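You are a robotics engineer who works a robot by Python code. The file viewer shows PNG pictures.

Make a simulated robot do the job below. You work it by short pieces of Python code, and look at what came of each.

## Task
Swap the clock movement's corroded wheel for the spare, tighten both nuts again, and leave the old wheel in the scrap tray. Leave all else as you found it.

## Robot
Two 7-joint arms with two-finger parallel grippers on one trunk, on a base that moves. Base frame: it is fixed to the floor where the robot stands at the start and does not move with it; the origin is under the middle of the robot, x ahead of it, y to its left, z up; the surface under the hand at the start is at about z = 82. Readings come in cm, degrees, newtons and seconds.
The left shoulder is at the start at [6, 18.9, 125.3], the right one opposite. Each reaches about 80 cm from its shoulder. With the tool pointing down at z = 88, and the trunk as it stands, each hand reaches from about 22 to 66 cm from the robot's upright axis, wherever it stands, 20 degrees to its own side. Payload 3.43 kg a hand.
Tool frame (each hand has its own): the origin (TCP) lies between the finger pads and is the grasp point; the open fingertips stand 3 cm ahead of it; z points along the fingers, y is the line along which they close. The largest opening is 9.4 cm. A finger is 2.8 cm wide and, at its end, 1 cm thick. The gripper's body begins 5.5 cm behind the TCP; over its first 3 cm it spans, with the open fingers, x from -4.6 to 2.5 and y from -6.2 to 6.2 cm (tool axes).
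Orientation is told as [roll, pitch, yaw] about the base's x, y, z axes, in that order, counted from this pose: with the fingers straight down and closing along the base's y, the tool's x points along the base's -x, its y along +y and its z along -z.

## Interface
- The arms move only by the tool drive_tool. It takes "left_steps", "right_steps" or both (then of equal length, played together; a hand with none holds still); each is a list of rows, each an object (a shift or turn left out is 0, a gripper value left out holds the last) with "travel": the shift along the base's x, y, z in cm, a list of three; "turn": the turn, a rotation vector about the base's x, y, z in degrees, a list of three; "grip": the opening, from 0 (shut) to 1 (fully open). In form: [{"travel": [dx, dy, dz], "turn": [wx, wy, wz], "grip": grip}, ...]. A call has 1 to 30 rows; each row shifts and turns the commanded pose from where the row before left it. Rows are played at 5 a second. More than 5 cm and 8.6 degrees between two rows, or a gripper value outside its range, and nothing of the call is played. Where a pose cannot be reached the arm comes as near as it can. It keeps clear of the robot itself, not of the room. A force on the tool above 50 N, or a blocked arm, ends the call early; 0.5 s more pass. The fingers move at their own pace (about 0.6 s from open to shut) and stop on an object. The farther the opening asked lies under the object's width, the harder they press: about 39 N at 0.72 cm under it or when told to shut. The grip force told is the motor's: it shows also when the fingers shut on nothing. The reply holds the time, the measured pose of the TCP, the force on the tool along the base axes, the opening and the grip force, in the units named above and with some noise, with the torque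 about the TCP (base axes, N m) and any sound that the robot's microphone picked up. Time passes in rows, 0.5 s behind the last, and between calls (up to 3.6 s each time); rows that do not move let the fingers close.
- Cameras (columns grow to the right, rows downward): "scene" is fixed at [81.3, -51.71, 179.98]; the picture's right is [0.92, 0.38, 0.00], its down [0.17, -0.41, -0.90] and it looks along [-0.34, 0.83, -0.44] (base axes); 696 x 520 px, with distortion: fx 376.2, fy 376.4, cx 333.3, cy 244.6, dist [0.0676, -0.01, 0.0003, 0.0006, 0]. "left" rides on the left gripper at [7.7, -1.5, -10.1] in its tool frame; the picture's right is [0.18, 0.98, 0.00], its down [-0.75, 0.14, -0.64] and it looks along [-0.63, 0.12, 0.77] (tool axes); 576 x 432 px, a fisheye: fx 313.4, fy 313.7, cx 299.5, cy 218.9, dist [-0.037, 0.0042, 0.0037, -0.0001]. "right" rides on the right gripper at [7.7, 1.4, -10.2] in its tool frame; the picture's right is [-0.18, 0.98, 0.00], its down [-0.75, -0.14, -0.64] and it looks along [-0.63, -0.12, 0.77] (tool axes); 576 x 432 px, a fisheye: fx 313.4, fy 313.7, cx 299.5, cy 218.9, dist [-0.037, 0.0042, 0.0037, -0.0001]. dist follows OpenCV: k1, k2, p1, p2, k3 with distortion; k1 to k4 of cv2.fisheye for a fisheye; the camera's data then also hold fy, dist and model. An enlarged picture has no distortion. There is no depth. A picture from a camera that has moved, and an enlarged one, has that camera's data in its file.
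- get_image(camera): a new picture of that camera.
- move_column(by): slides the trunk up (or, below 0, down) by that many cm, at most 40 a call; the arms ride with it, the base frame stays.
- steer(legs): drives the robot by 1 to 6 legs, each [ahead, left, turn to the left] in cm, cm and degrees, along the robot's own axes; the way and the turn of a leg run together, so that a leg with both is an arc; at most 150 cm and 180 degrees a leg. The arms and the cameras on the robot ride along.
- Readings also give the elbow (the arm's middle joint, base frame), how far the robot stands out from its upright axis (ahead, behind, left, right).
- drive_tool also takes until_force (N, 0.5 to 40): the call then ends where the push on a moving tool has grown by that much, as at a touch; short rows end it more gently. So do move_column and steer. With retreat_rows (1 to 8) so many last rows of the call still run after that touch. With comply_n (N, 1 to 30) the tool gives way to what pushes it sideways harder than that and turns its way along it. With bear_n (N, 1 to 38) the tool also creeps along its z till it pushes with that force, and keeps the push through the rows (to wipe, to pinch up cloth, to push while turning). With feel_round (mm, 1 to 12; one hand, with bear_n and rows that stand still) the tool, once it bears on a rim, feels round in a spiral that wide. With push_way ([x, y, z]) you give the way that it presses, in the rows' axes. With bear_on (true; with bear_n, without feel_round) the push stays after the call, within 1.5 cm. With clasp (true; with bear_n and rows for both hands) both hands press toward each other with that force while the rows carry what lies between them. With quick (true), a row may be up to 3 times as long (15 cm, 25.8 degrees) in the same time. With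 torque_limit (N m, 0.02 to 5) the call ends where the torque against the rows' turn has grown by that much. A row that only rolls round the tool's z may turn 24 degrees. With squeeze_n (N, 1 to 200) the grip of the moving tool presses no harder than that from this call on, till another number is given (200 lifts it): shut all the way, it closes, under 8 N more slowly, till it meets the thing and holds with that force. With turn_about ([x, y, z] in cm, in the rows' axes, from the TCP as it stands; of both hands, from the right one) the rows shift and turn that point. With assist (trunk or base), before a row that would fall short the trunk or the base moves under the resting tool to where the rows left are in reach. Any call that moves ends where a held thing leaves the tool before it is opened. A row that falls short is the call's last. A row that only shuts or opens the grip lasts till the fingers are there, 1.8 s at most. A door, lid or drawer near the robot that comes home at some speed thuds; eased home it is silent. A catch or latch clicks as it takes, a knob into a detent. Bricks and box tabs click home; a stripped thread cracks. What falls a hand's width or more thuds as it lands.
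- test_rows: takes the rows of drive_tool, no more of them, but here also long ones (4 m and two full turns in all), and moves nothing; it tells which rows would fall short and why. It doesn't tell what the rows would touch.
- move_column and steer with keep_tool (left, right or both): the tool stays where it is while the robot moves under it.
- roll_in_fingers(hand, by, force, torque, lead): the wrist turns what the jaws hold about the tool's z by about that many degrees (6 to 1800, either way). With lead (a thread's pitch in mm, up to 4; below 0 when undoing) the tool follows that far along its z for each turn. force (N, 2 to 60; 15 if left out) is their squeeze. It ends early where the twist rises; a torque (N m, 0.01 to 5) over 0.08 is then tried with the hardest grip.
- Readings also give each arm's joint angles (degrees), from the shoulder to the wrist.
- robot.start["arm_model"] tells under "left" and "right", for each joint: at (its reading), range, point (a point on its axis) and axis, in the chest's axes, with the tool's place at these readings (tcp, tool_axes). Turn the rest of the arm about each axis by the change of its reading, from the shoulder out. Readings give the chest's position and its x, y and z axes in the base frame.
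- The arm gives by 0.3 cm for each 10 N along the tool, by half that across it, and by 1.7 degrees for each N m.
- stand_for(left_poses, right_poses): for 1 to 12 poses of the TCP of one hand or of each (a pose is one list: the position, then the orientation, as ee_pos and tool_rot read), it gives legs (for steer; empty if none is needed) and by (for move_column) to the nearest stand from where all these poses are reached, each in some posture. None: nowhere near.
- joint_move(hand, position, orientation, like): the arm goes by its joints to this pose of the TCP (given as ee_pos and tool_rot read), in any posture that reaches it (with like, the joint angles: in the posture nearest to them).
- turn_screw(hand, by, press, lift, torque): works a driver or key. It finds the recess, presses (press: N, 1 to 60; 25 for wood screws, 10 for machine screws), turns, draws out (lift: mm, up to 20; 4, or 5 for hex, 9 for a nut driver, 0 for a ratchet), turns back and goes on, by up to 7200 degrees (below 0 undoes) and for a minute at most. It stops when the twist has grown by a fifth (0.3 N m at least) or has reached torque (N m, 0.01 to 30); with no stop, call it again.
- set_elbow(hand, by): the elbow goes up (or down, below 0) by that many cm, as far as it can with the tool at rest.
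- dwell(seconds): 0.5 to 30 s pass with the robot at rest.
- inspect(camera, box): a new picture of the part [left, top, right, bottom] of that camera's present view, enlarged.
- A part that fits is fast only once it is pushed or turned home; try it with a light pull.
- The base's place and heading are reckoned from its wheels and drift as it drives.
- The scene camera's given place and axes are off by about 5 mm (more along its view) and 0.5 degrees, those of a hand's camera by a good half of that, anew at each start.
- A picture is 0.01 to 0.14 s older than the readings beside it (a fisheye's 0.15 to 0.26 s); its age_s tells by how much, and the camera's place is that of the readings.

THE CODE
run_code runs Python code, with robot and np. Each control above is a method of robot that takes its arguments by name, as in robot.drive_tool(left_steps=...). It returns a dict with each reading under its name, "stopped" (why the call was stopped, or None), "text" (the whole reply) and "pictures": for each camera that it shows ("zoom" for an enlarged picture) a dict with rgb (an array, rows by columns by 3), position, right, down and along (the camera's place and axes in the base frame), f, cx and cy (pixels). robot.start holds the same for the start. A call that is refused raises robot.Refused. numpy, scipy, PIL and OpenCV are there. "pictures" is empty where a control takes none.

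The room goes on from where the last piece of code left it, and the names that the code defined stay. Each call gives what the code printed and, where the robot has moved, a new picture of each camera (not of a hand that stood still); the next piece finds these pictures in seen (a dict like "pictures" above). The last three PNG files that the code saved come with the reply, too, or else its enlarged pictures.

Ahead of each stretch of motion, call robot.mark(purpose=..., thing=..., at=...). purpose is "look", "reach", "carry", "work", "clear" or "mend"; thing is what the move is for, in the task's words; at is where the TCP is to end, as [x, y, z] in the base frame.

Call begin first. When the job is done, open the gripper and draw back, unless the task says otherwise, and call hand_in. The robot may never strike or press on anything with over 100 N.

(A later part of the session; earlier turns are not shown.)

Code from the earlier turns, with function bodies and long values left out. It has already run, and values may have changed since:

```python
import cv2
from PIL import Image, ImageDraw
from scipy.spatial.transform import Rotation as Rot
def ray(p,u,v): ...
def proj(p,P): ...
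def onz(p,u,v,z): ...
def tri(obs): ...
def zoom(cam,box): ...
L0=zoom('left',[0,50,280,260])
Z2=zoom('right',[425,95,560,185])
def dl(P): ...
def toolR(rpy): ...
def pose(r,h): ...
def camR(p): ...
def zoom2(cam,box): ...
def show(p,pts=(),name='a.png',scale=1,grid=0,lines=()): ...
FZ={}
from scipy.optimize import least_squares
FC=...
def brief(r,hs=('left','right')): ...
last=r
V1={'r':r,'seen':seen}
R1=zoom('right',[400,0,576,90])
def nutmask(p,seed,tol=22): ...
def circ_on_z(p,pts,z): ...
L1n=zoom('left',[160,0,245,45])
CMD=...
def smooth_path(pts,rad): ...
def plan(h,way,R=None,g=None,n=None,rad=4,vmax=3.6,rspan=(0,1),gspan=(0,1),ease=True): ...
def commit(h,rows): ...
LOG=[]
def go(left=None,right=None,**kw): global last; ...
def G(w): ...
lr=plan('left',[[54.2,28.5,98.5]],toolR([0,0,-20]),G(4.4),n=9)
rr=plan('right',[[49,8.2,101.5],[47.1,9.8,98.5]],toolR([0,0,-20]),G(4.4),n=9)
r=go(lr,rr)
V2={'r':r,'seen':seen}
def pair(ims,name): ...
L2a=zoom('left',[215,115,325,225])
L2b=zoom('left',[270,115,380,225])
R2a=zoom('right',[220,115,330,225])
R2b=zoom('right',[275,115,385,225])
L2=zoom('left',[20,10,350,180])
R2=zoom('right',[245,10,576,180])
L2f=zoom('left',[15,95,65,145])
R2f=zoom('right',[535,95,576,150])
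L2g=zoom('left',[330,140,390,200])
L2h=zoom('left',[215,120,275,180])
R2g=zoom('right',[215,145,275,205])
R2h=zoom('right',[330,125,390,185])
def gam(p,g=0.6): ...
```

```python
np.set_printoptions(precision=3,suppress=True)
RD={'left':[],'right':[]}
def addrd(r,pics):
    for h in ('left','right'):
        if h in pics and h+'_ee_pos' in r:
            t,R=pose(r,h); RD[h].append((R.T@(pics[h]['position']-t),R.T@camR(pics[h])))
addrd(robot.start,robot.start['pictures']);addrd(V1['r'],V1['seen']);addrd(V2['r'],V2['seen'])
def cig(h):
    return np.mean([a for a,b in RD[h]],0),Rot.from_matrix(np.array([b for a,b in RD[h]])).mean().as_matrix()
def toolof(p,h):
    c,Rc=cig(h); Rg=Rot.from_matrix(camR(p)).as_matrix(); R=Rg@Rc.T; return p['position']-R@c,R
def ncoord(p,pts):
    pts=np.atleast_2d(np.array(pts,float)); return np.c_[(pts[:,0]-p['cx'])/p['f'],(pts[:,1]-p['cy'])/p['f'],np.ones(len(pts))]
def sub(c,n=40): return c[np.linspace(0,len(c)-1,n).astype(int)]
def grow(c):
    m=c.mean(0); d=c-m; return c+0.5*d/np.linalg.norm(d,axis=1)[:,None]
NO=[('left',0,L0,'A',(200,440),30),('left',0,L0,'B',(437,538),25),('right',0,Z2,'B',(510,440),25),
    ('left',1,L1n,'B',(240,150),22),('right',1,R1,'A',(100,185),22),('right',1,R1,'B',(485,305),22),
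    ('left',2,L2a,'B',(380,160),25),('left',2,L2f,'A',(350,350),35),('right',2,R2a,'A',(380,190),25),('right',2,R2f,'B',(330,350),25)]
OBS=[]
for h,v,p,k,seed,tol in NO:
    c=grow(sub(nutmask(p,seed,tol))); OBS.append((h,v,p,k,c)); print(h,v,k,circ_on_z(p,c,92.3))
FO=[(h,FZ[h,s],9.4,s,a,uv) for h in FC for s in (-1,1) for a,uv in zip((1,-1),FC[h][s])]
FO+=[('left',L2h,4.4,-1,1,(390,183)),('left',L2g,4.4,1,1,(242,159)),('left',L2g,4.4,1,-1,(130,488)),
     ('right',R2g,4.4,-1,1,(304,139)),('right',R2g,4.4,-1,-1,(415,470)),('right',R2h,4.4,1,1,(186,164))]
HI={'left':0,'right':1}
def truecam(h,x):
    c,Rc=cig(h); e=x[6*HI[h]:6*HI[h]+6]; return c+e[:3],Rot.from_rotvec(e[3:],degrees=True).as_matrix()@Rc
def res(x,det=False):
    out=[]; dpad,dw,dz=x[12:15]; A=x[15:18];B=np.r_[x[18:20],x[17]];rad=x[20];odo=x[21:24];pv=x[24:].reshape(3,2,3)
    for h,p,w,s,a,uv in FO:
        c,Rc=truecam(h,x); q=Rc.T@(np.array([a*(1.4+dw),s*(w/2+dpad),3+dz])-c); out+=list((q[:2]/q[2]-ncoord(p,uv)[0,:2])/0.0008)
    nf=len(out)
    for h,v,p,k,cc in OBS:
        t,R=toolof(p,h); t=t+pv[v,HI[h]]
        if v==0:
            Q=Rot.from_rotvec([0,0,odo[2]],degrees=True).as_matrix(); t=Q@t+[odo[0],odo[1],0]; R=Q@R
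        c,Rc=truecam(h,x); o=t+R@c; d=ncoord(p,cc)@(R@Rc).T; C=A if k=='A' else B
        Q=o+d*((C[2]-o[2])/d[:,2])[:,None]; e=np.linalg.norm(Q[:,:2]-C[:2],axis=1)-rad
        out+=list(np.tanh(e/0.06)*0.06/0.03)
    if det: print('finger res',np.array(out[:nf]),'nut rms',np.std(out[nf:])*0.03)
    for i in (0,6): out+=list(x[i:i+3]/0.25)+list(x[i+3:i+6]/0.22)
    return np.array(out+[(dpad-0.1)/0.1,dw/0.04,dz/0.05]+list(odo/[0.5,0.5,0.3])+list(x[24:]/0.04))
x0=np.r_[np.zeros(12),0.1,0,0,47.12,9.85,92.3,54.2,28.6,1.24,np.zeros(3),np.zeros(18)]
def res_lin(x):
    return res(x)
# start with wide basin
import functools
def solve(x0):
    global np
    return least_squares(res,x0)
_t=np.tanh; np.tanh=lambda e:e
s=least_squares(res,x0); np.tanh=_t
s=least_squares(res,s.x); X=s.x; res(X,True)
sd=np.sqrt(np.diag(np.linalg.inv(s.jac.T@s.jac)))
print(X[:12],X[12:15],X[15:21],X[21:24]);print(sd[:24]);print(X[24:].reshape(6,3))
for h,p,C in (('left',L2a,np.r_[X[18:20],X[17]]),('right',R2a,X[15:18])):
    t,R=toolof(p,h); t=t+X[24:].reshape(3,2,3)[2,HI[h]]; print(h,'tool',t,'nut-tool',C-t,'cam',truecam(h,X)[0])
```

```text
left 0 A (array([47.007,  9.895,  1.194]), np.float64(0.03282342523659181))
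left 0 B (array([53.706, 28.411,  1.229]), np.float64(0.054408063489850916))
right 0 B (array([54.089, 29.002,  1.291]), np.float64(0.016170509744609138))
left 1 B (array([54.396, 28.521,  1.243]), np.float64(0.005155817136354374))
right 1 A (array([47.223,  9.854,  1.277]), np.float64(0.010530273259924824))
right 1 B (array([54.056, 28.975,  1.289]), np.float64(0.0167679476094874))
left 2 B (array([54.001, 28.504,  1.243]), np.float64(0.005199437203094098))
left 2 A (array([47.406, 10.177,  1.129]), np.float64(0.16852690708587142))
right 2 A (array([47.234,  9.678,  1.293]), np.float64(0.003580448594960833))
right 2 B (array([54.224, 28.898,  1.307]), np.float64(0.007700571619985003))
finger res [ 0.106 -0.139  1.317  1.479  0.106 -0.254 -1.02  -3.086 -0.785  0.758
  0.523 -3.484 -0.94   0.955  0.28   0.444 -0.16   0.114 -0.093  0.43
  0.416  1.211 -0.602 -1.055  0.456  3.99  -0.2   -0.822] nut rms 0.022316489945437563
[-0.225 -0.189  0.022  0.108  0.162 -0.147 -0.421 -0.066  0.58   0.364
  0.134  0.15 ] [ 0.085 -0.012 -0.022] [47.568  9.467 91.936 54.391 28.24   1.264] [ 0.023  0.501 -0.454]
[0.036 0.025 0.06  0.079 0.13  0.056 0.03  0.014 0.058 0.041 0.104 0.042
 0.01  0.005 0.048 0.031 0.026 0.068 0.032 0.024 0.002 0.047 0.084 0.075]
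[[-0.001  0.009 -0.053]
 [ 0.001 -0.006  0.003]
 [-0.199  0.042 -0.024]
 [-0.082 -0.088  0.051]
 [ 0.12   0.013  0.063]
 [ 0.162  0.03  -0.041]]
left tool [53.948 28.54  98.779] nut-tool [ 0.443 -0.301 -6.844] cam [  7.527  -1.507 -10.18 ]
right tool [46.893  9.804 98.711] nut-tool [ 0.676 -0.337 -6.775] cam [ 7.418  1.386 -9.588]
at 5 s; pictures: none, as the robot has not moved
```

```python
def res(x,det=False):
    out=[]; dpad,dw,dz=x[12:15]; A=x[15:18];B=np.r_[x[18:20],x[17]];rad=x[20];odo=x[21:24];pv=x[24:42].reshape(3,2,3);pr=x[42:60].reshape(3,2,3)
    for h,p,w,s,a,uv in FO:
        c,Rc=truecam(h,x); q=Rc.T@(np.array([a*(1.4+dw),s*(w/2+dpad),3+dz])-c); out+=list((q[:2]/q[2]-ncoord(p,uv)[0,:2])/(0.0008 if a>0 else np.array([0.001,0.002])))
    nf=len(out)
    for h,v,p,k,cc in OBS:
        t,R=toolof(p,h); t=t+pv[v,HI[h]]; R=Rot.from_rotvec(pr[v,HI[h]],degrees=True).as_matrix()@R
        if v==0:
            Q=Rot.from_rotvec([0,0,odo[2]],degrees=True).as_matrix(); t=Q@t+[odo[0],odo[1],0]; R=Q@R
        c,Rc=truecam(h,x); o=t+R@c; d=ncoord(p,cc)@(R@Rc).T; C=A if k=='A' else B
        Q=o+d*((C[2]-o[2])/d[:,2])[:,None]; e=np.linalg.norm(Q[:,:2]-C[:2],axis=1)-rad
        w=0.02 if v==2 else 0.06
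        out+=list(np.tanh(e/0.04)*0.04/w)
    if det: print('finger res',np.array(out[:nf]),'nut rms',np.std(out[nf:]))
    for i in (0,6): out+=list(x[i:i+3]/0.25)+list(x[i+3:i+6]/0.22)
    return np.array(out+[(dpad-0.1)/0.1,dw/0.04,dz/0.05]+list(odo/[0.5,0.5,0.3])+list((pv/np.array([0.1,0.2,0.1])[:,None,None]).ravel())+list(x[42:60]/0.1))
s=least_squares(res,np.r_[X,np.zeros(18)]); X=s.x; res(X,True)
sd=np.sqrt(np.diag(np.linalg.inv(s.jac.T@s.jac)))
print(X[:12],X[12:15],X[15:21],X[21:24]);print(sd[:24]);print(X[24:].reshape(12,3))
for h,p,C in (('left',L2a,np.r_[X[18:20],X[17]]),('right',R2a,X[15:18])):
    t,R=toolof(p,h); t=t+X[24:42].reshape(3,2,3)[2,HI[h]]; print(h,'tool',t,'nut-tool',C-t,'cam',truecam(h,X)[0])
# nut height from side view
for z in (0.9,1.0,1.1,1.2):
    th=np.linspace(0,2*np.pi,60)
    cc,_=circ_on_z(R2f,grow(sub(nutmask(R2f,(330,350),25))),92.3)
    k=cc[2]/X[20]
    pts=proj(R2f,np.c_[cc[0]+1.03*cc[2]*np.cos(th),cc[1]+1.03*cc[2]*np.sin(th),np.full(60,92.3-z*k)])
    print(z,pts[np.argmin(pts[:,0])])
```

```text
finger res [-0.067  0.175  0.923  0.749  0.298  0.33  -0.924 -1.041 -0.638  0.347
  0.719 -1.607 -0.61   0.537  0.362 -0.019 -0.063 -0.316  0.119  0.001
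  0.462  0.279 -0.533 -0.701  0.338  1.755  0.079 -0.345] nut rms 0.4787257509571353
[-0.194 -0.177  0.033  0.149  0.012 -0.122 -0.4   -0.088  0.589  0.297
  0.06   0.098] [ 0.085 -0.011 -0.025] [47.484  9.455 91.985 54.291 28.215  1.268] [ 0.126  0.058 -0.03 ]
[0.044 0.032 0.062 0.105 0.169 0.077 0.039 0.026 0.061 0.09  0.149 0.069
 0.01  0.008 0.048 0.069 0.079 0.109 0.08  0.071 0.005 0.127 0.181 0.159]
[[-0.005  0.02  -0.054]
 [ 0.01  -0.017  0.005]
 [-0.318  0.024  0.042]
 [-0.181 -0.094  0.064]
 [ 0.03   0.005  0.051]
 [ 0.089  0.011 -0.028]
 [ 0.023  0.004  0.   ]
 [-0.001 -0.009 -0.009]
 [-0.002  0.013 -0.011]
 [-0.018  0.024 -0.041]
 [-0.074  0.007  0.06 ]
 [-0.011  0.001 -0.017]]
left tool [53.858 28.532 98.767] nut-tool [ 0.433 -0.316 -6.782] cam [  7.559  -1.496 -10.169]
right tool [46.821  9.785 98.724] nut-tool [ 0.663 -0.33  -6.739] cam [ 7.44   1.363 -9.579]
0.9 [199.656 342.826]
1.0 [192.454 340.135]
1.1 [185.318 337.469]
1.2 [178.248 334.827]
at 5 s; pictures: none, as the robot has not moved
```

```python
lr=plan('left',[CMD['left']['p']+[0.43,-0.32,-2.0],CMD['left']['p']+[0.43,-0.32,-4.5]],g=G(3.8),n=5,rad=1.5)
rr=plan('right',[CMD['right']['p']+[0.66,-0.33,-2.0],CMD['right']['p']+[0.66,-0.33,-4.45]],g=G(3.8),n=5,rad=1.5)
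for a in (90,-90):
    print(robot.test_rows(left_steps=lr+[{'turn':[0,0,a/3]}]*3,right_steps=rr+[{'travel':[0,0,0]}]*3)['text'])
    print(robot.test_rows(right_steps=rr+[{'turn':[0,0,a/3]}]*3,left_steps=lr+[{'travel':[0,0,0]}]*3)['text'])
robot.mark(purpose='reach',thing='the two nuts',at=[54.3,28.2,94.25])
r=go(lr,rr,until_force=5)
```

```text
every row is in reach
every row is in reach
every row is in reach
every row is in reach
left cmd [54.63 28.18 94.  ]
right cmd [47.76  9.47 94.05]
t 7.4 stopped: None
left [54.2, 28.11, 94.01] [-0.1, 0.2, -20.1] F [-1.2, -0.2, -0.1] M [0.0, -0.01, -0.01] w 3.81 0.1
right [47.64, 9.41, 94.3] [-0.1, 0.1, -20.0] F [0.0, 0.5, 0.8] M [0.01, -0.01, 0.0] w 3.78 0.0
left joints allow a turn about the tool's z of: [300.0, -360.0]
right joints allow a turn about the tool's z of: [100.0, -240.0]
at 7 s; pictures: scene, right, left
```

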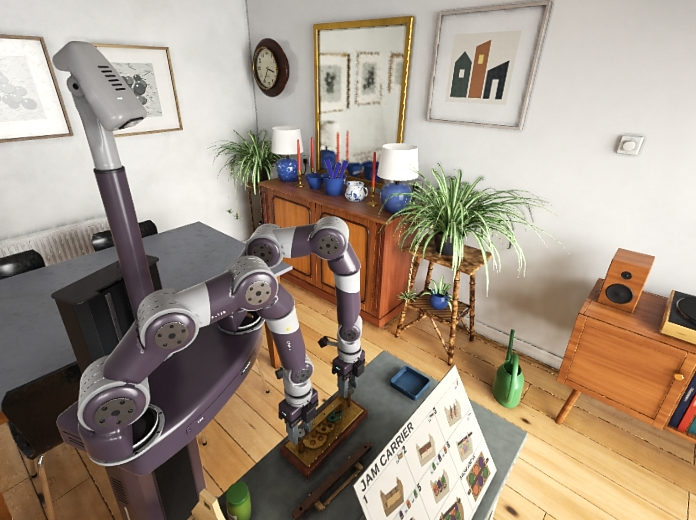

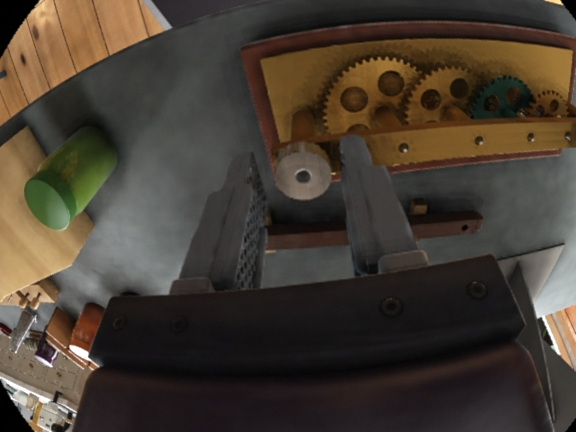

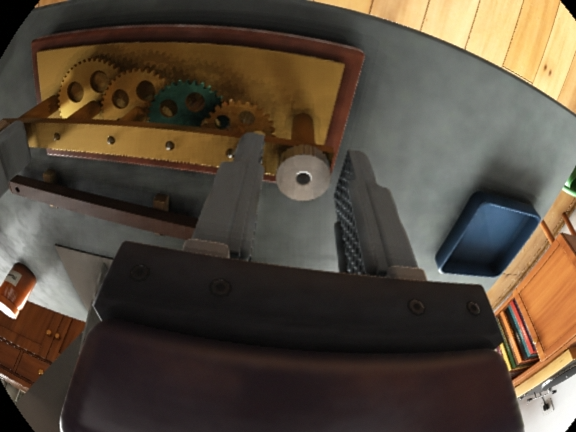

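```python
V3={'r':r,'seen':seen}; addrd(r,seen)
L3=zoom('left',[245,120,360,235]);R3=zoom('right',[245,120,360,235])
L3f=zoom('left',[0,95,45,160]);R3f=zoom('right',[560,90,576,170])
def tproj(p,h,P):
    c,Rc=truecam(h,X); q=(np.atleast_2d(np.array(P,float))-c)@Rc
    return np.c_[p['f']*q[:,0]/q[:,2]+p['cx'],p['f']*q[:,1]/q[:,2]+p['cy']]
def tray_(p,h,pts):
    c,Rc=truecam(h,X); return c,ncoord(p,pts)@Rc.T
def tonz(p,h,pts,z):
    c,d=tray_(p,h,pts); return c+d*((z-c[2])/d[:,2])[:,None]
def circ_tool(p,h,pts,rad):
    def f(x):
        Q=tonz(p,h,pts,x[2]); return np.linalg.norm(Q[:,:2]-x[:2],axis=1)-rad
    x0=np.r_[tonz(p,h,pts,3)[:,:2].mean(0),3]
    s=least_squares(f,x0,loss='soft_l1',f_scale=0.01); return s.x,np.median(np.abs(s.fun))
def world(p,h):
    t,R=toolof(p,h); c,Rc=truecam(h,X); q=dict(p); q['position']=t+R@c; M=R@Rc
    q['right'],q['down'],q['along']=M[:,0],M[:,1],M[:,2]; return q
NR=X[20]
ims=[]
for h,p in (('left',L3),('right',R3)):
    c=grow(sub(nutmask(p,(215,290),25),80)); x,e=circ_tool(p,h,c,NR); t,R=toolof(p,h)
    print(h,'nut in tool',x,e,'tool',t,'nut world',t+R@x)
    ims.append(show(p,tproj(p,h,[[0,0,x[2]]]),None,lines=[list(map(tuple,c))]))
pair(ims,'a.png');pair([show(gam(L3f),name=None),show(gam(R3f),name=None)],'b.png')
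```

```text
left nut in tool [-0.142  0.099  2.107] 0.007678463615994113 tool [54.186 28.054 94.097] nut world [54.346 28.096 91.99 ]
right nut in tool [0.097 0.069 2.262] 0.007143605100705663 tool [47.466  9.386 94.296] nut world [47.388  9.479 92.034]
at 7 s; pictures: a.png, b.png
```

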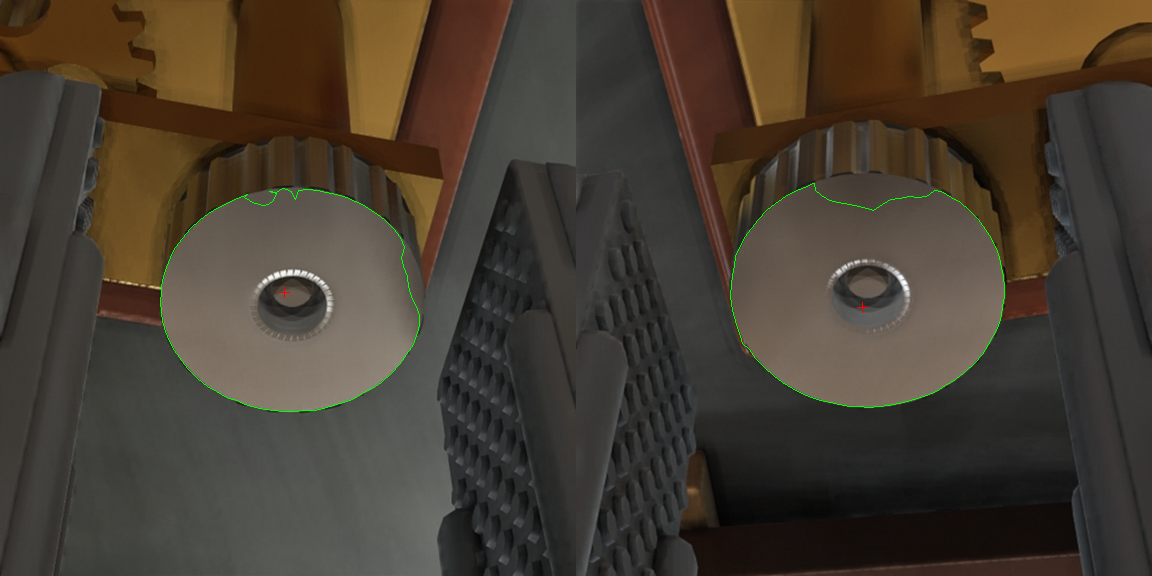

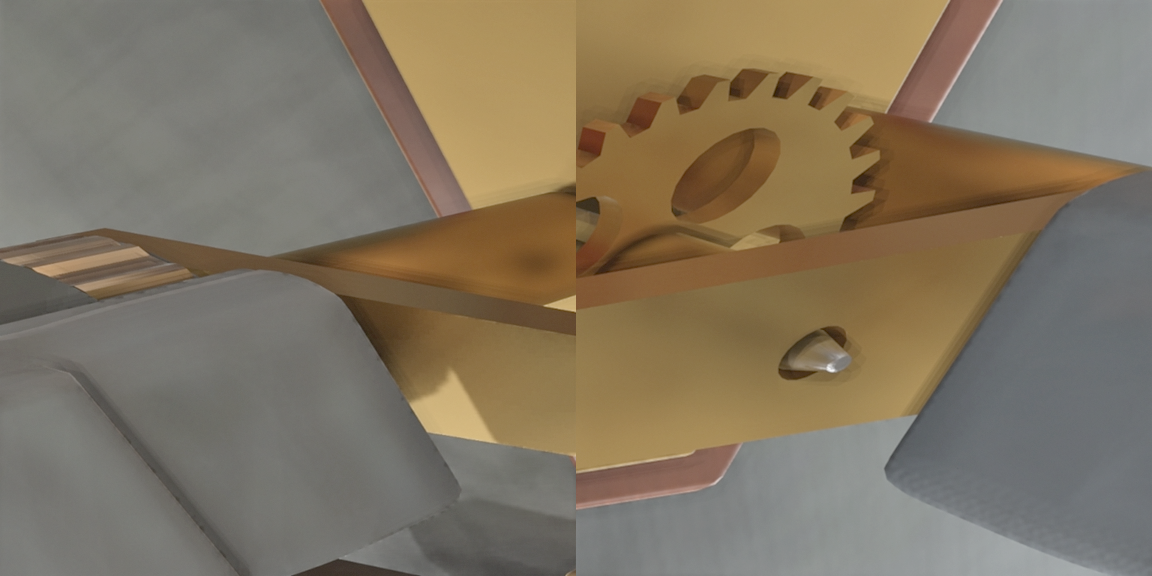

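```python
dL=CMD['left']['R']@np.array([-0.14,0.10,-0.09]); dR=CMD['right']['R']@np.array([0.10,0.07,0.04])
robot.mark(purpose='reach',thing='the two nuts',at=[54.35,28.1,94.2])
Z={'travel':[0,0,0]}
r=go([{'travel':dL.tolist(),'grip':G(3.2)},dict(Z,grip=0),Z,Z,Z],[{'travel':dR.tolist(),'grip':G(3.2)},dict(Z,grip=0),Z,Z,Z],squeeze_n=15)
def edgepts(p,c0,span=7,n=72):
    g=cv2.GaussianBlur(np.asarray(p['rgb']).astype(np.float32),(0,0),0.8)
    m=c0.mean(0); out=[]
    from scipy.ndimage import map_coordinates
    for q in c0:
        d=(q-m)/np.linalg.norm(q-m); ts=np.arange(-span,span+.01,0.25); P_=q+ts[:,None]*d
        v=np.stack([map_coordinates(g[...,k],[P_[:,1],P_[:,0]],order=1) for k in range(3)],1)
        gr=np.linalg.norm(v[4:]-v[:-4],axis=1); i=np.argmax(gr)
        if gr[i]>4: out.append(P_[i+2])
    return np.array(out)
def nutfit(h,box=(245,120,360,235),seed=(215,290),name=None,tol=25):
    p=zoom(h,list(box)); c=grow(sub(nutmask(p,seed,tol),80)); x,e=circ_tool(p,h,c,NR)
    th=np.linspace(0,2*np.pi,90,endpoint=False)
    for it in range(2):
        c=edgepts(p,tproj(p,h,np.c_[x[0]+NR*np.cos(th),x[1]+NR*np.sin(th),np.full(90,x[2])]),4); x,e=circ_tool(p,h,c,NR)
    t,R=toolof(p,h); print(h,'nut in tool',x,round(e,4),'tool',t,'nut world',t+R@x)
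    return x,p,show(p,tproj(p,h,[[0,0,x[2]]]),name,lines=[list(map(tuple,c))])
a=nutfit('left');b=nutfit('right');pair([a[2],b[2]],'a.png')
```

```text
left cmd [54.796 28.226 94.09 ]
right cmd [47.69  9.57 94.01]
t 9.1 stopped: None
left [54.41, 28.15, 94.14] [-0.2, 0.0, -20.0] F [-1.2, 0.0, -0.4] M [0.04, 0.01, -0.01] w 2.53 14.3
right [47.55, 9.43, 94.11] [-0.2, 0.2, -20.0] F [2.3, 1.8, -0.8] M [-0.02, 0.0, 0.02] w 2.52 12.9
left joints allow a turn about the tool's z of: [300.0, -360.0]
right joints allow a turn about the tool's z of: [100.0, -240.0]
left nut in tool [-1.992  0.362  5.128] 0.0205 tool [54.401 28.161 94.217] nut world [56.392 27.808 89.088]
Traceback (most recent call last):
  File "code25", line 15, in circ_tool
    x0=np.r_[tonz(p,h,pts,3)[:,:2].mean(0),3]
             ~~~~^^^^^^^^^^^
  File "code25", line 11, in tonz
    c,d=tray_(p,h,pts); return c+d*((z-c[2])/d[:,2])[:,None]
        ~~~~~^^^^^^^^^
  File "code25", line 9, in tray_
    c,Rc=truecam(h,X); return c,ncoord(p,pts)@Rc.T
                                ~~~~~~^^^^^^^
  File "code22", line 14, in ncoord
    pts=np.atleast_2d(np.array(pts,float)); return np.c_[(pts[:,0]-p['cx'])/p['f'],(pts[:,1]-p['cy'])/p['f'],np.ones(len(pts))]
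                                                          ~~~^^^^^
IndexError: index 0 is out of bounds for axis 1 with size 0
at 9 s; pictures: scene, right, left, 081_zoom.png, 082_zoom.png
```

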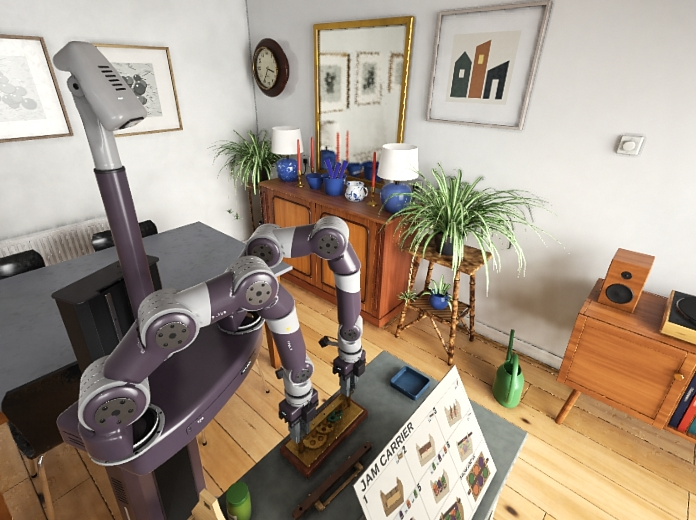

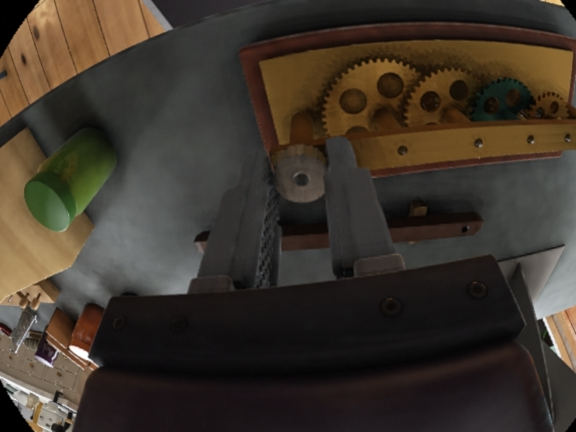

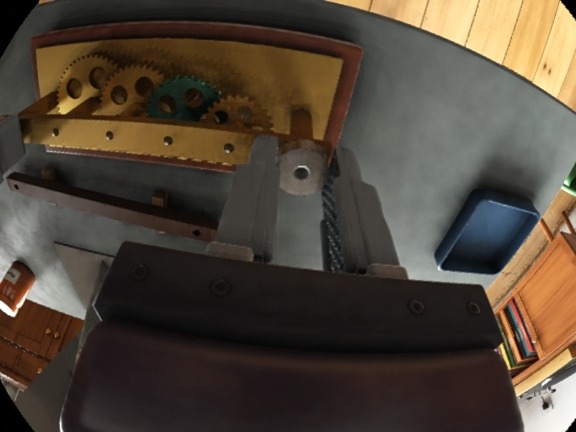

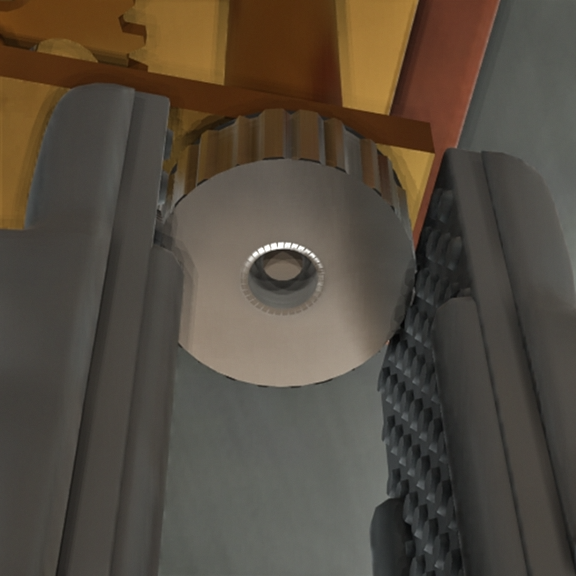

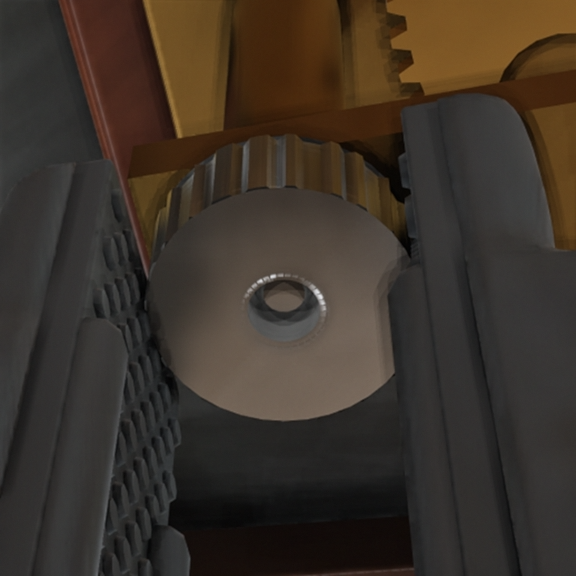

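```python
from scipy.ndimage import map_coordinates
from scipy.optimize import minimize
def gradimg(p,s=1.2):
    g=cv2.GaussianBlur(np.sqrt(np.asarray(p['rgb']).astype(np.float32))*16,(0,0),s)
    gx=cv2.Sobel(g,cv2.CV_32F,1,0)/8; gy=cv2.Sobel(g,cv2.CV_32F,0,1)/8
    return gx,gy
def circle_search(p,h,x0,rad,rng=(0.3,0.3,0.4),step=0.04,fixz=False,arc=None):
    th=np.linspace(0,2*np.pi,120,endpoint=False) if arc is None else np.radians(np.linspace(*arc,120))
    def mk(s):
        gx,gy=gradimg(p,s)
        def sc(x):
            q=tproj(p,h,np.c_[x[0]+rad*np.cos(th),x[1]+rad*np.sin(th),np.full(len(th),x[2])])
            t=np.gradient(q,axis=0); n=np.c_[t[:,1],-t[:,0]]; n/=np.linalg.norm(n,axis=1)[:,None]
            v=np.stack([map_coordinates(gx[...,k],[q[:,1],q[:,0]],order=1)*n[:,0]+map_coordinates(gy[...,k],[q[:,1],q[:,0]],order=1)*n[:,1] for k in range(3)],1)
            return -np.mean(np.sqrt(np.linalg.norm(v,axis=1)))
        return sc
    sc=mk(2.5); c,Rc=truecam(h,X); x0=np.array(x0,float); dv=(x0-c)/(x0-c)[2]
    cand=[x0+[a,b,0]+dv*d for a in np.arange(-rng[0],rng[0]+1e-6,step) for b in np.arange(-rng[1],rng[1]+1e-6,step) for d in ([0] if fixz else np.arange(-rng[2],rng[2]+1e-6,0.4))]
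    v=[sc(x) for x in cand]; sc=mk(1.0); best=None
    for i in np.argsort(v)[:3]:
        if fixz:
            s=minimize(lambda y:sc([y[0],y[1],x0[2]]),cand[i][:2],method='Nelder-Mead',options=dict(initial_simplex=cand[i][:2]+np.r_[np.zeros((1,2)),np.eye(2)*0.02],xatol=1e-3)); s.x=np.r_[s.x,x0[2]]
        else:
            s=minimize(sc,cand[i],method='Nelder-Mead',options=dict(initial_simplex=cand[i]+np.array([[0,0,0],[.02,0,0],[0,.02,0],dv*.2]),xatol=1e-3))
        if best is None or s.fun<best.fun: best=s
    x=best.x; q=tproj(p,h,np.c_[x[0]+rad*np.cos(th),x[1]+rad*np.sin(th),np.full(len(th),x[2])])
    return x,-best.fun,q
def nutfit(h,x0=(0,0,2.2),rng=(0.24,0.24,0.4),box=None):
    if box is None:
        raw=robot.get_image(camera=h)['pictures'][h]; u,v=proj(world(raw,h),toolof(raw,h)[0]+toolof(raw,h)[1]@np.array(x0))[0]
        box=[int(u-57),int(v-57),int(u+57),int(v+57)]
    p=zoom(h,list(box)); x,e,q=circle_search(p,h,x0,NR,rng)
    t,R=toolof(p,h); print(h,'nut in tool',x,round(e,3),'tool',t,'nut world',t+R@x)
    im=show(p,tproj(p,h,[[0,0,x[2]]]),None); d=ImageDraw.Draw(im)
    for u,v in q[::2]: d.point((u,v),fill=(0,255,0))
    return x,p,im
a=nutfit('left');b=nutfit('right');pair([a[2],b[2]],'a.png')
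N0={'left':a,'right':b}
```

```text
left nut in tool [ 0.088 -0.038  2.212] 3.599 tool [54.401 28.161 94.217] nut world [54.304 28.152 92.004]
right nut in tool [ 0.062 -0.017  2.122] 3.647 tool [47.438  9.626 94.089] nut world [47.362  9.628 91.968]
at 9 s; pictures: a.png
```

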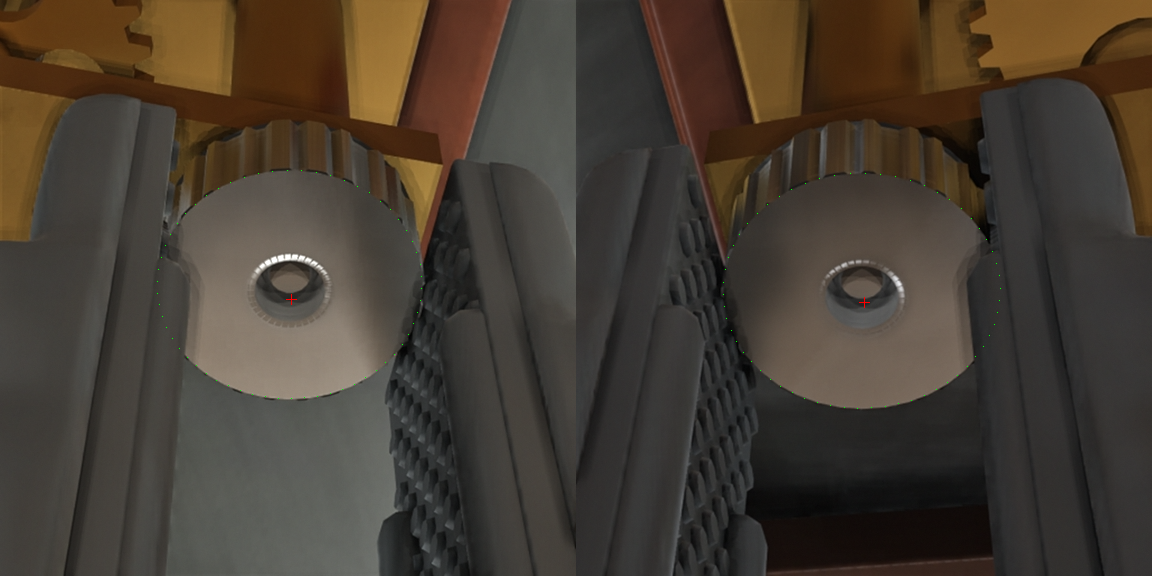

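```python
robot.mark(purpose='work',thing='the left nut (undo)',at=[54.35,28.15,94.35])
r=robot.roll_in_fingers(hand='left',by=-360,force=20,torque=0.6,lead=-1.5); last=r; print(r['text'])
a=nutfit('left');b=nutfit('right');pair([a[2],b[2]],'a.png')
```

```text
clock: 31.2
left_ee_pos: [54.49, 28.21, 94.32]
left_tool_rot: [0.5, -0.1, 159.9]
left_ft_force: [-0.1, 0.2, 0.4]
left_mean force: [0.0, 0.47, 0.12]
left_moment: [0.01, 0.04, -0.01]
left_gripper_width: 3.93
left_gripper_force: 0.0
left_joint angles: [16.3, 52.7, -0.7, 127.7, 23.4, 0.6, 120.2]
left_elbow: [50.75, 27.36, 142.02]
right_ee_pos: [47.53, 9.41, 94.11]
right_tool_rot: [-0.2, 0.2, -20.0]
right_ft_force: [0.9, 2.1, -0.7]
right_mean force: [1.52, 2.29, -0.2]
right_moment: [0.04, -0.03, -0.02]
right_gripper_width: 2.52
right_gripper_force: 12.7
right_joint angles: [-50.5, 42.5, 23.0, 102.4, 1.0, 12.2, 69.6]
right_elbow: [41.67, 2.18, 140.33]
trunk travel left (down, up): [-82.5, 16.5]
robot x, y, heading: [18.73, 0.28, -0.1]
stands out: [46.0, 23.0, 33.0, 27.9]
chest position: [19.0, 0.77, 125.24]
chest axes: [[1.0, -0.0001, -0.0017], [0.0001, 1.0, -0.0017], [0.0017, 0.0017, 1.0]]
fingers rolled: -360.0
strokes: 3
left nut in tool [-0.025 -0.027  2.222] 4.547 tool [54.491 28.387 94.275] nut world [54.461 28.403 92.052]
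right nut in tool [ 0.063 -0.016  2.12 ] 3.658 tool [47.427  9.612 94.096] nut world [47.352  9.616 91.977]
at 31 s; pictures: scene, left, a.png
```

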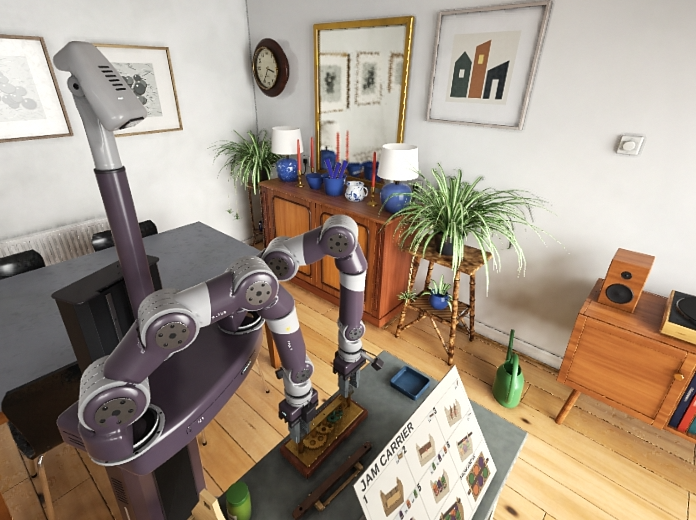

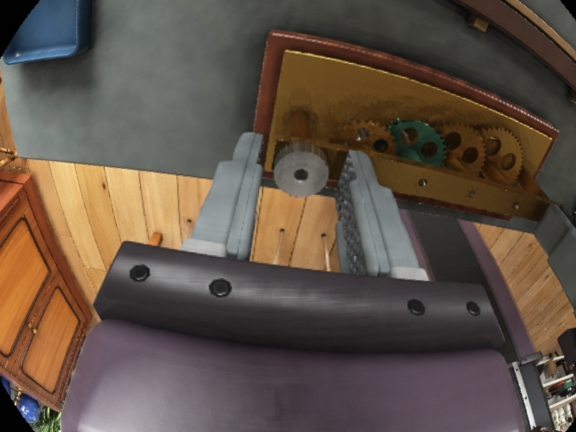

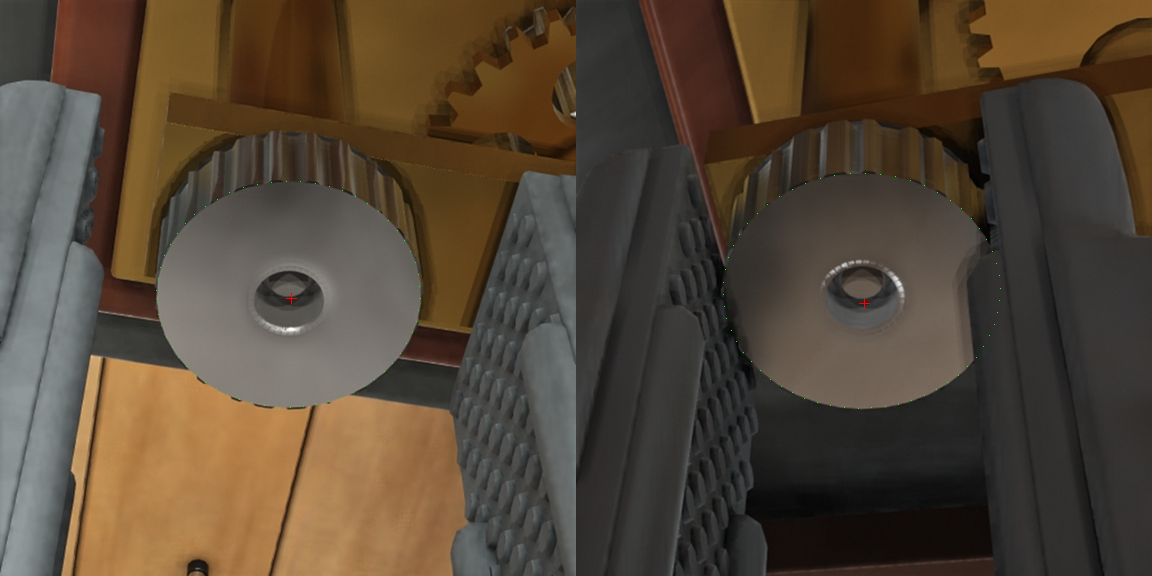

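```python
addrd(r,seen)
print([x[0] for x in RD['left']]);print([x[0] for x in RD['right']])
A1=zoom('left',[282,152,322,192]);A2=zoom('right',[282,158,322,198])
pair([show(gam(A1),name=None),show(gam(A2),name=None)],'a.png')
S=zoom('scene',[335,372,365,402]); show(gam(S,0.8),name='b.png')
```

```text
[array([  7.778,  -1.331, -10.238]), array([  7.775,  -1.351, -10.164]), array([  7.705,  -1.273, -10.203]), array([  7.757,  -1.384, -10.311]), array([  7.719,  -1.497, -10.167])]
[array([ 7.897,  1.413, -9.999]), array([  7.806,   1.592, -10.316]), array([  7.816,   1.349, -10.19 ]), array([  8.018,   1.38 , -10.178]), array([  8.039,   1.574, -10.168])]
at 31 s; pictures: a.png, b.png
```

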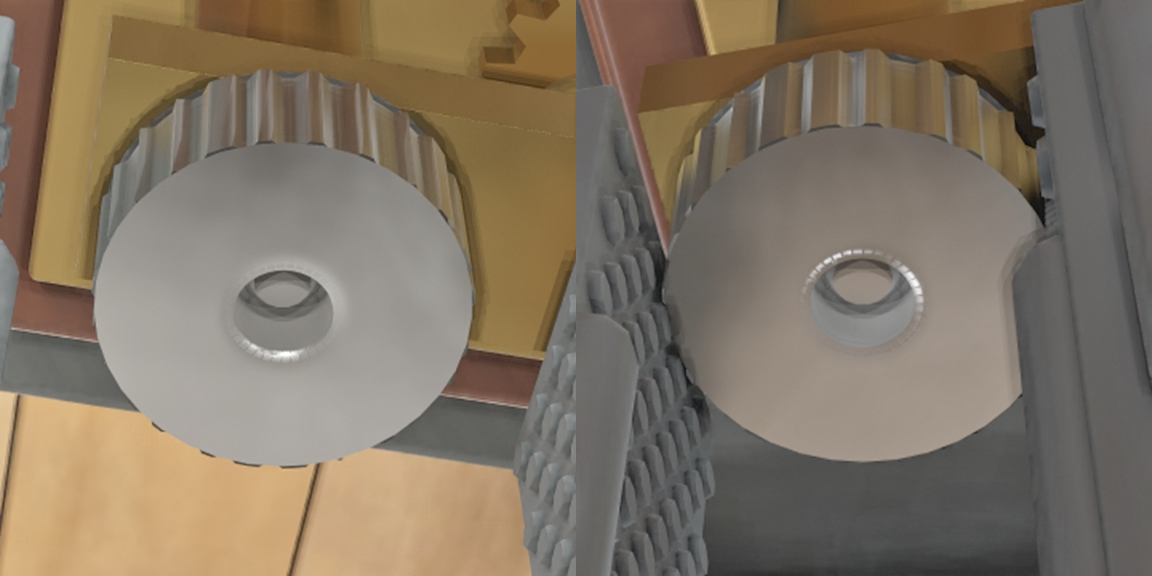

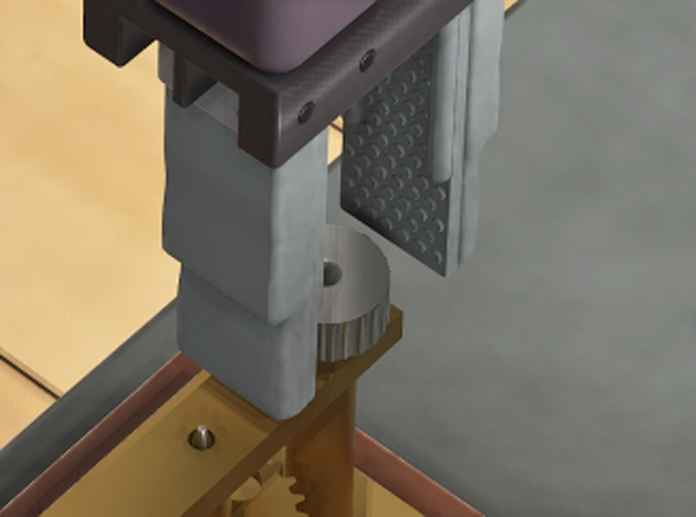

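```python
r=robot.roll_in_fingers(hand='left',by=-1800,force=15,torque=0.6,lead=-1.0); last=r; print(r['text'])
a=nutfit('left');A1=zoom('left',[282,152,322,192]);pair([a[2],show(gam(A1),name=None)],'a.png')
S=zoom('scene',[335,372,365,402]); show(gam(S,0.8),name='b.png')
```

```text
clock: 104.2
left_ee_pos: [54.36, 28.21, 94.66]
left_tool_rot: [-0.1, -0.2, -28.8]
left_ft_force: [0.2, 0.4, 0.2]
left_mean force: [0.18, -0.43, 0.04]
left_moment: [0.0, 0.02, 0.01]
left_gripper_width: 4.0
left_gripper_force: 0.0
left_joint angles: [16.4, 55.2, -7.2, 132.1, 141.2, 0.3, 173.6]
left_elbow: [50.94, 27.01, 142.6]
right_ee_pos: [47.51, 9.41, 94.12]
right_tool_rot: [-0.2, 0.2, -20.0]
right_ft_force: [0.2, 0.4, 0.0]
right_mean force: [0.27, 1.0, -0.15]
right_moment: [0.03, -0.03, 0.0]
right_gripper_width: 2.52
right_gripper_force: 12.9
right_joint angles: [-50.5, 42.5, 23.0, 102.4, 1.0, 12.3, 69.6]
right_elbow: [41.67, 2.18, 140.33]
trunk travel left (down, up): [-82.5, 16.5]
robot x, y, heading: [18.73, 0.28, -0.1]
stands out: [41.5, 23.0, 33.0, 28.0]
chest position: [18.98, 0.74, 125.24]
chest axes: [[1.0, -0.0001, -0.0016], [0.0001, 1.0, -0.0014], [0.0016, 0.0014, 1.0]]
fingers rolled: -1070.0
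strokes: 7
left nut in tool [-0.028 -0.083  2.383] 4.939 tool [54.236 28.08  94.763] nut world [54.23  27.986 92.38 ]
at 104 s; pictures: scene, left, a.png, b.png
```

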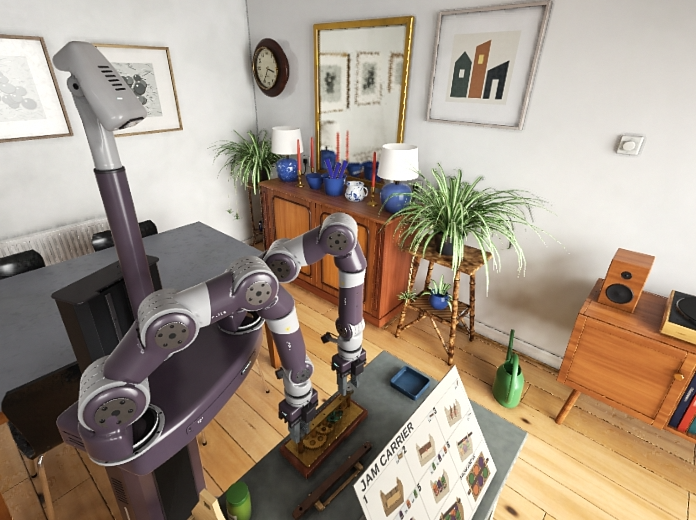

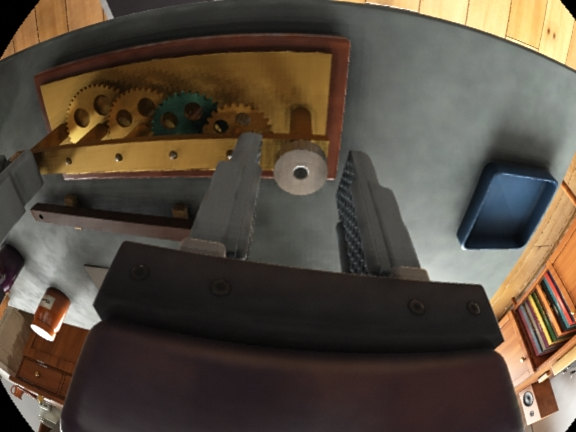

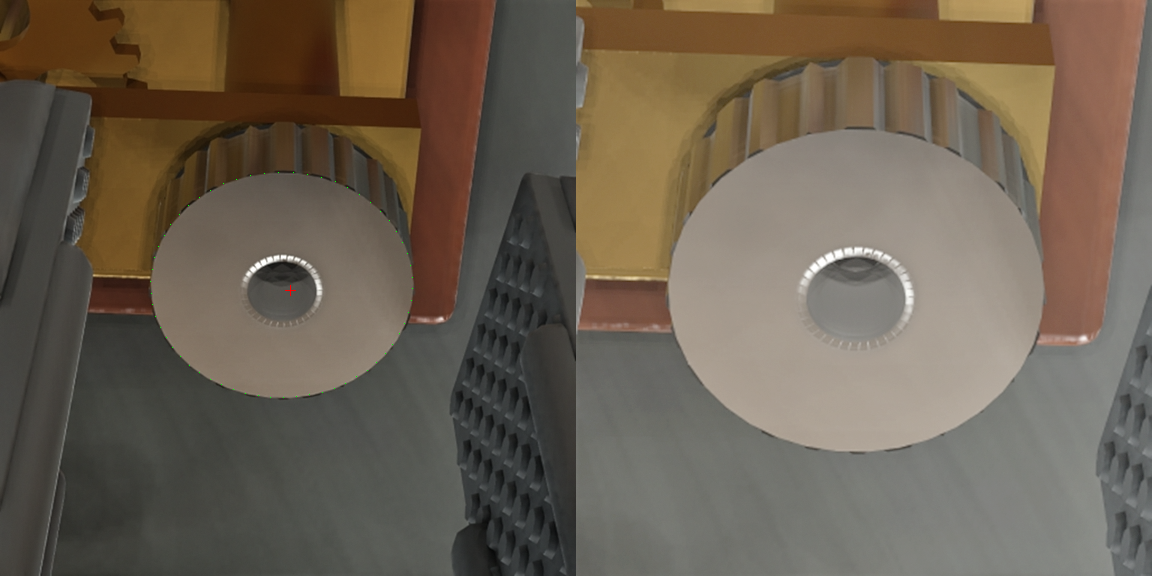

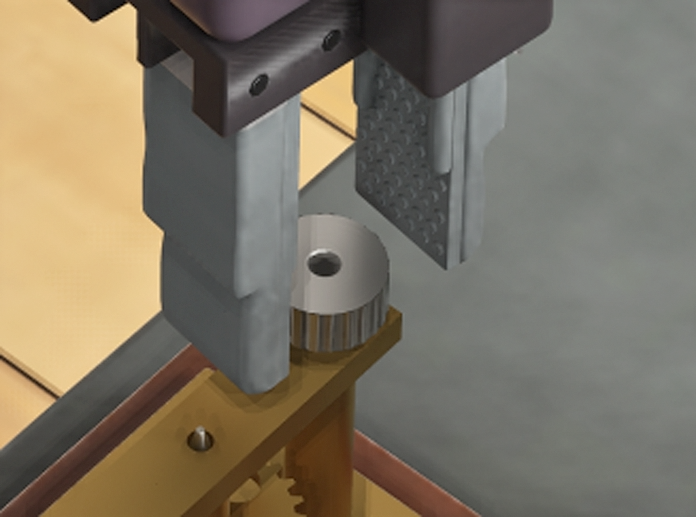

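```python
addrd(r,seen)
r=robot.roll_in_fingers(hand='left',by=-1440,force=15,torque=0.6,lead=-0.9); last=r; print(r['text'])
a=nutfit('left');A1=zoom('left',[282,152,322,192]);pair([a[2],show(gam(A1),name=None)],'a.png')
S=zoom('scene',[335,372,365,402]); show(gam(S,0.8),name='b.png')
```

```text
clock: 133.3
left_ee_pos: [54.28, 28.16, 95.43]
left_tool_rot: [0.3, -0.4, -28.5]
left_ft_force: [-0.1, -0.1, -0.2]
left_moment: [0.02, 0.01, 0.0]
left_gripper_width: 2.49
left_gripper_force: 14.2
left_joint angles: [16.2, 54.3, -7.9, 133.1, 147.7, 0.0, 167.6]
left_elbow: [50.57, 27.01, 143.06]
right_ee_pos: [47.51, 9.41, 94.12]
right_tool_rot: [-0.2, 0.2, -20.0]
right_ft_force: [0.6, 1.1, 0.0]
right_moment: [0.04, -0.03, 0.02]
right_gripper_width: 2.52
right_gripper_force: 13.0
right_joint angles: [-50.5, 42.5, 23.0, 102.4, 1.0, 12.3, 69.5]
right_elbow: [41.67, 2.18, 140.33]
trunk travel left (down, up): [-82.5, 16.5]
robot x, y, heading: [18.73, 0.28, -0.1]
stands out: [41.2, 23.0, 32.9, 28.0]
chest position: [18.97, 0.73, 125.24]
chest axes: [[1.0, -0.0001, -0.0016], [0.0001, 1.0, -0.0014], [0.0016, 0.0014, 1.0]]
fingers rolled: -360.0
strokes: 3
stopped: it has come off its thread and is still held
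left nut in tool [ 0.074 -0.103  2.385] 3.358 tool [54.32  28.065 95.271] nut world [54.22  28.012 92.884]
at 133 s; pictures: scene, left, a.png, b.png
```

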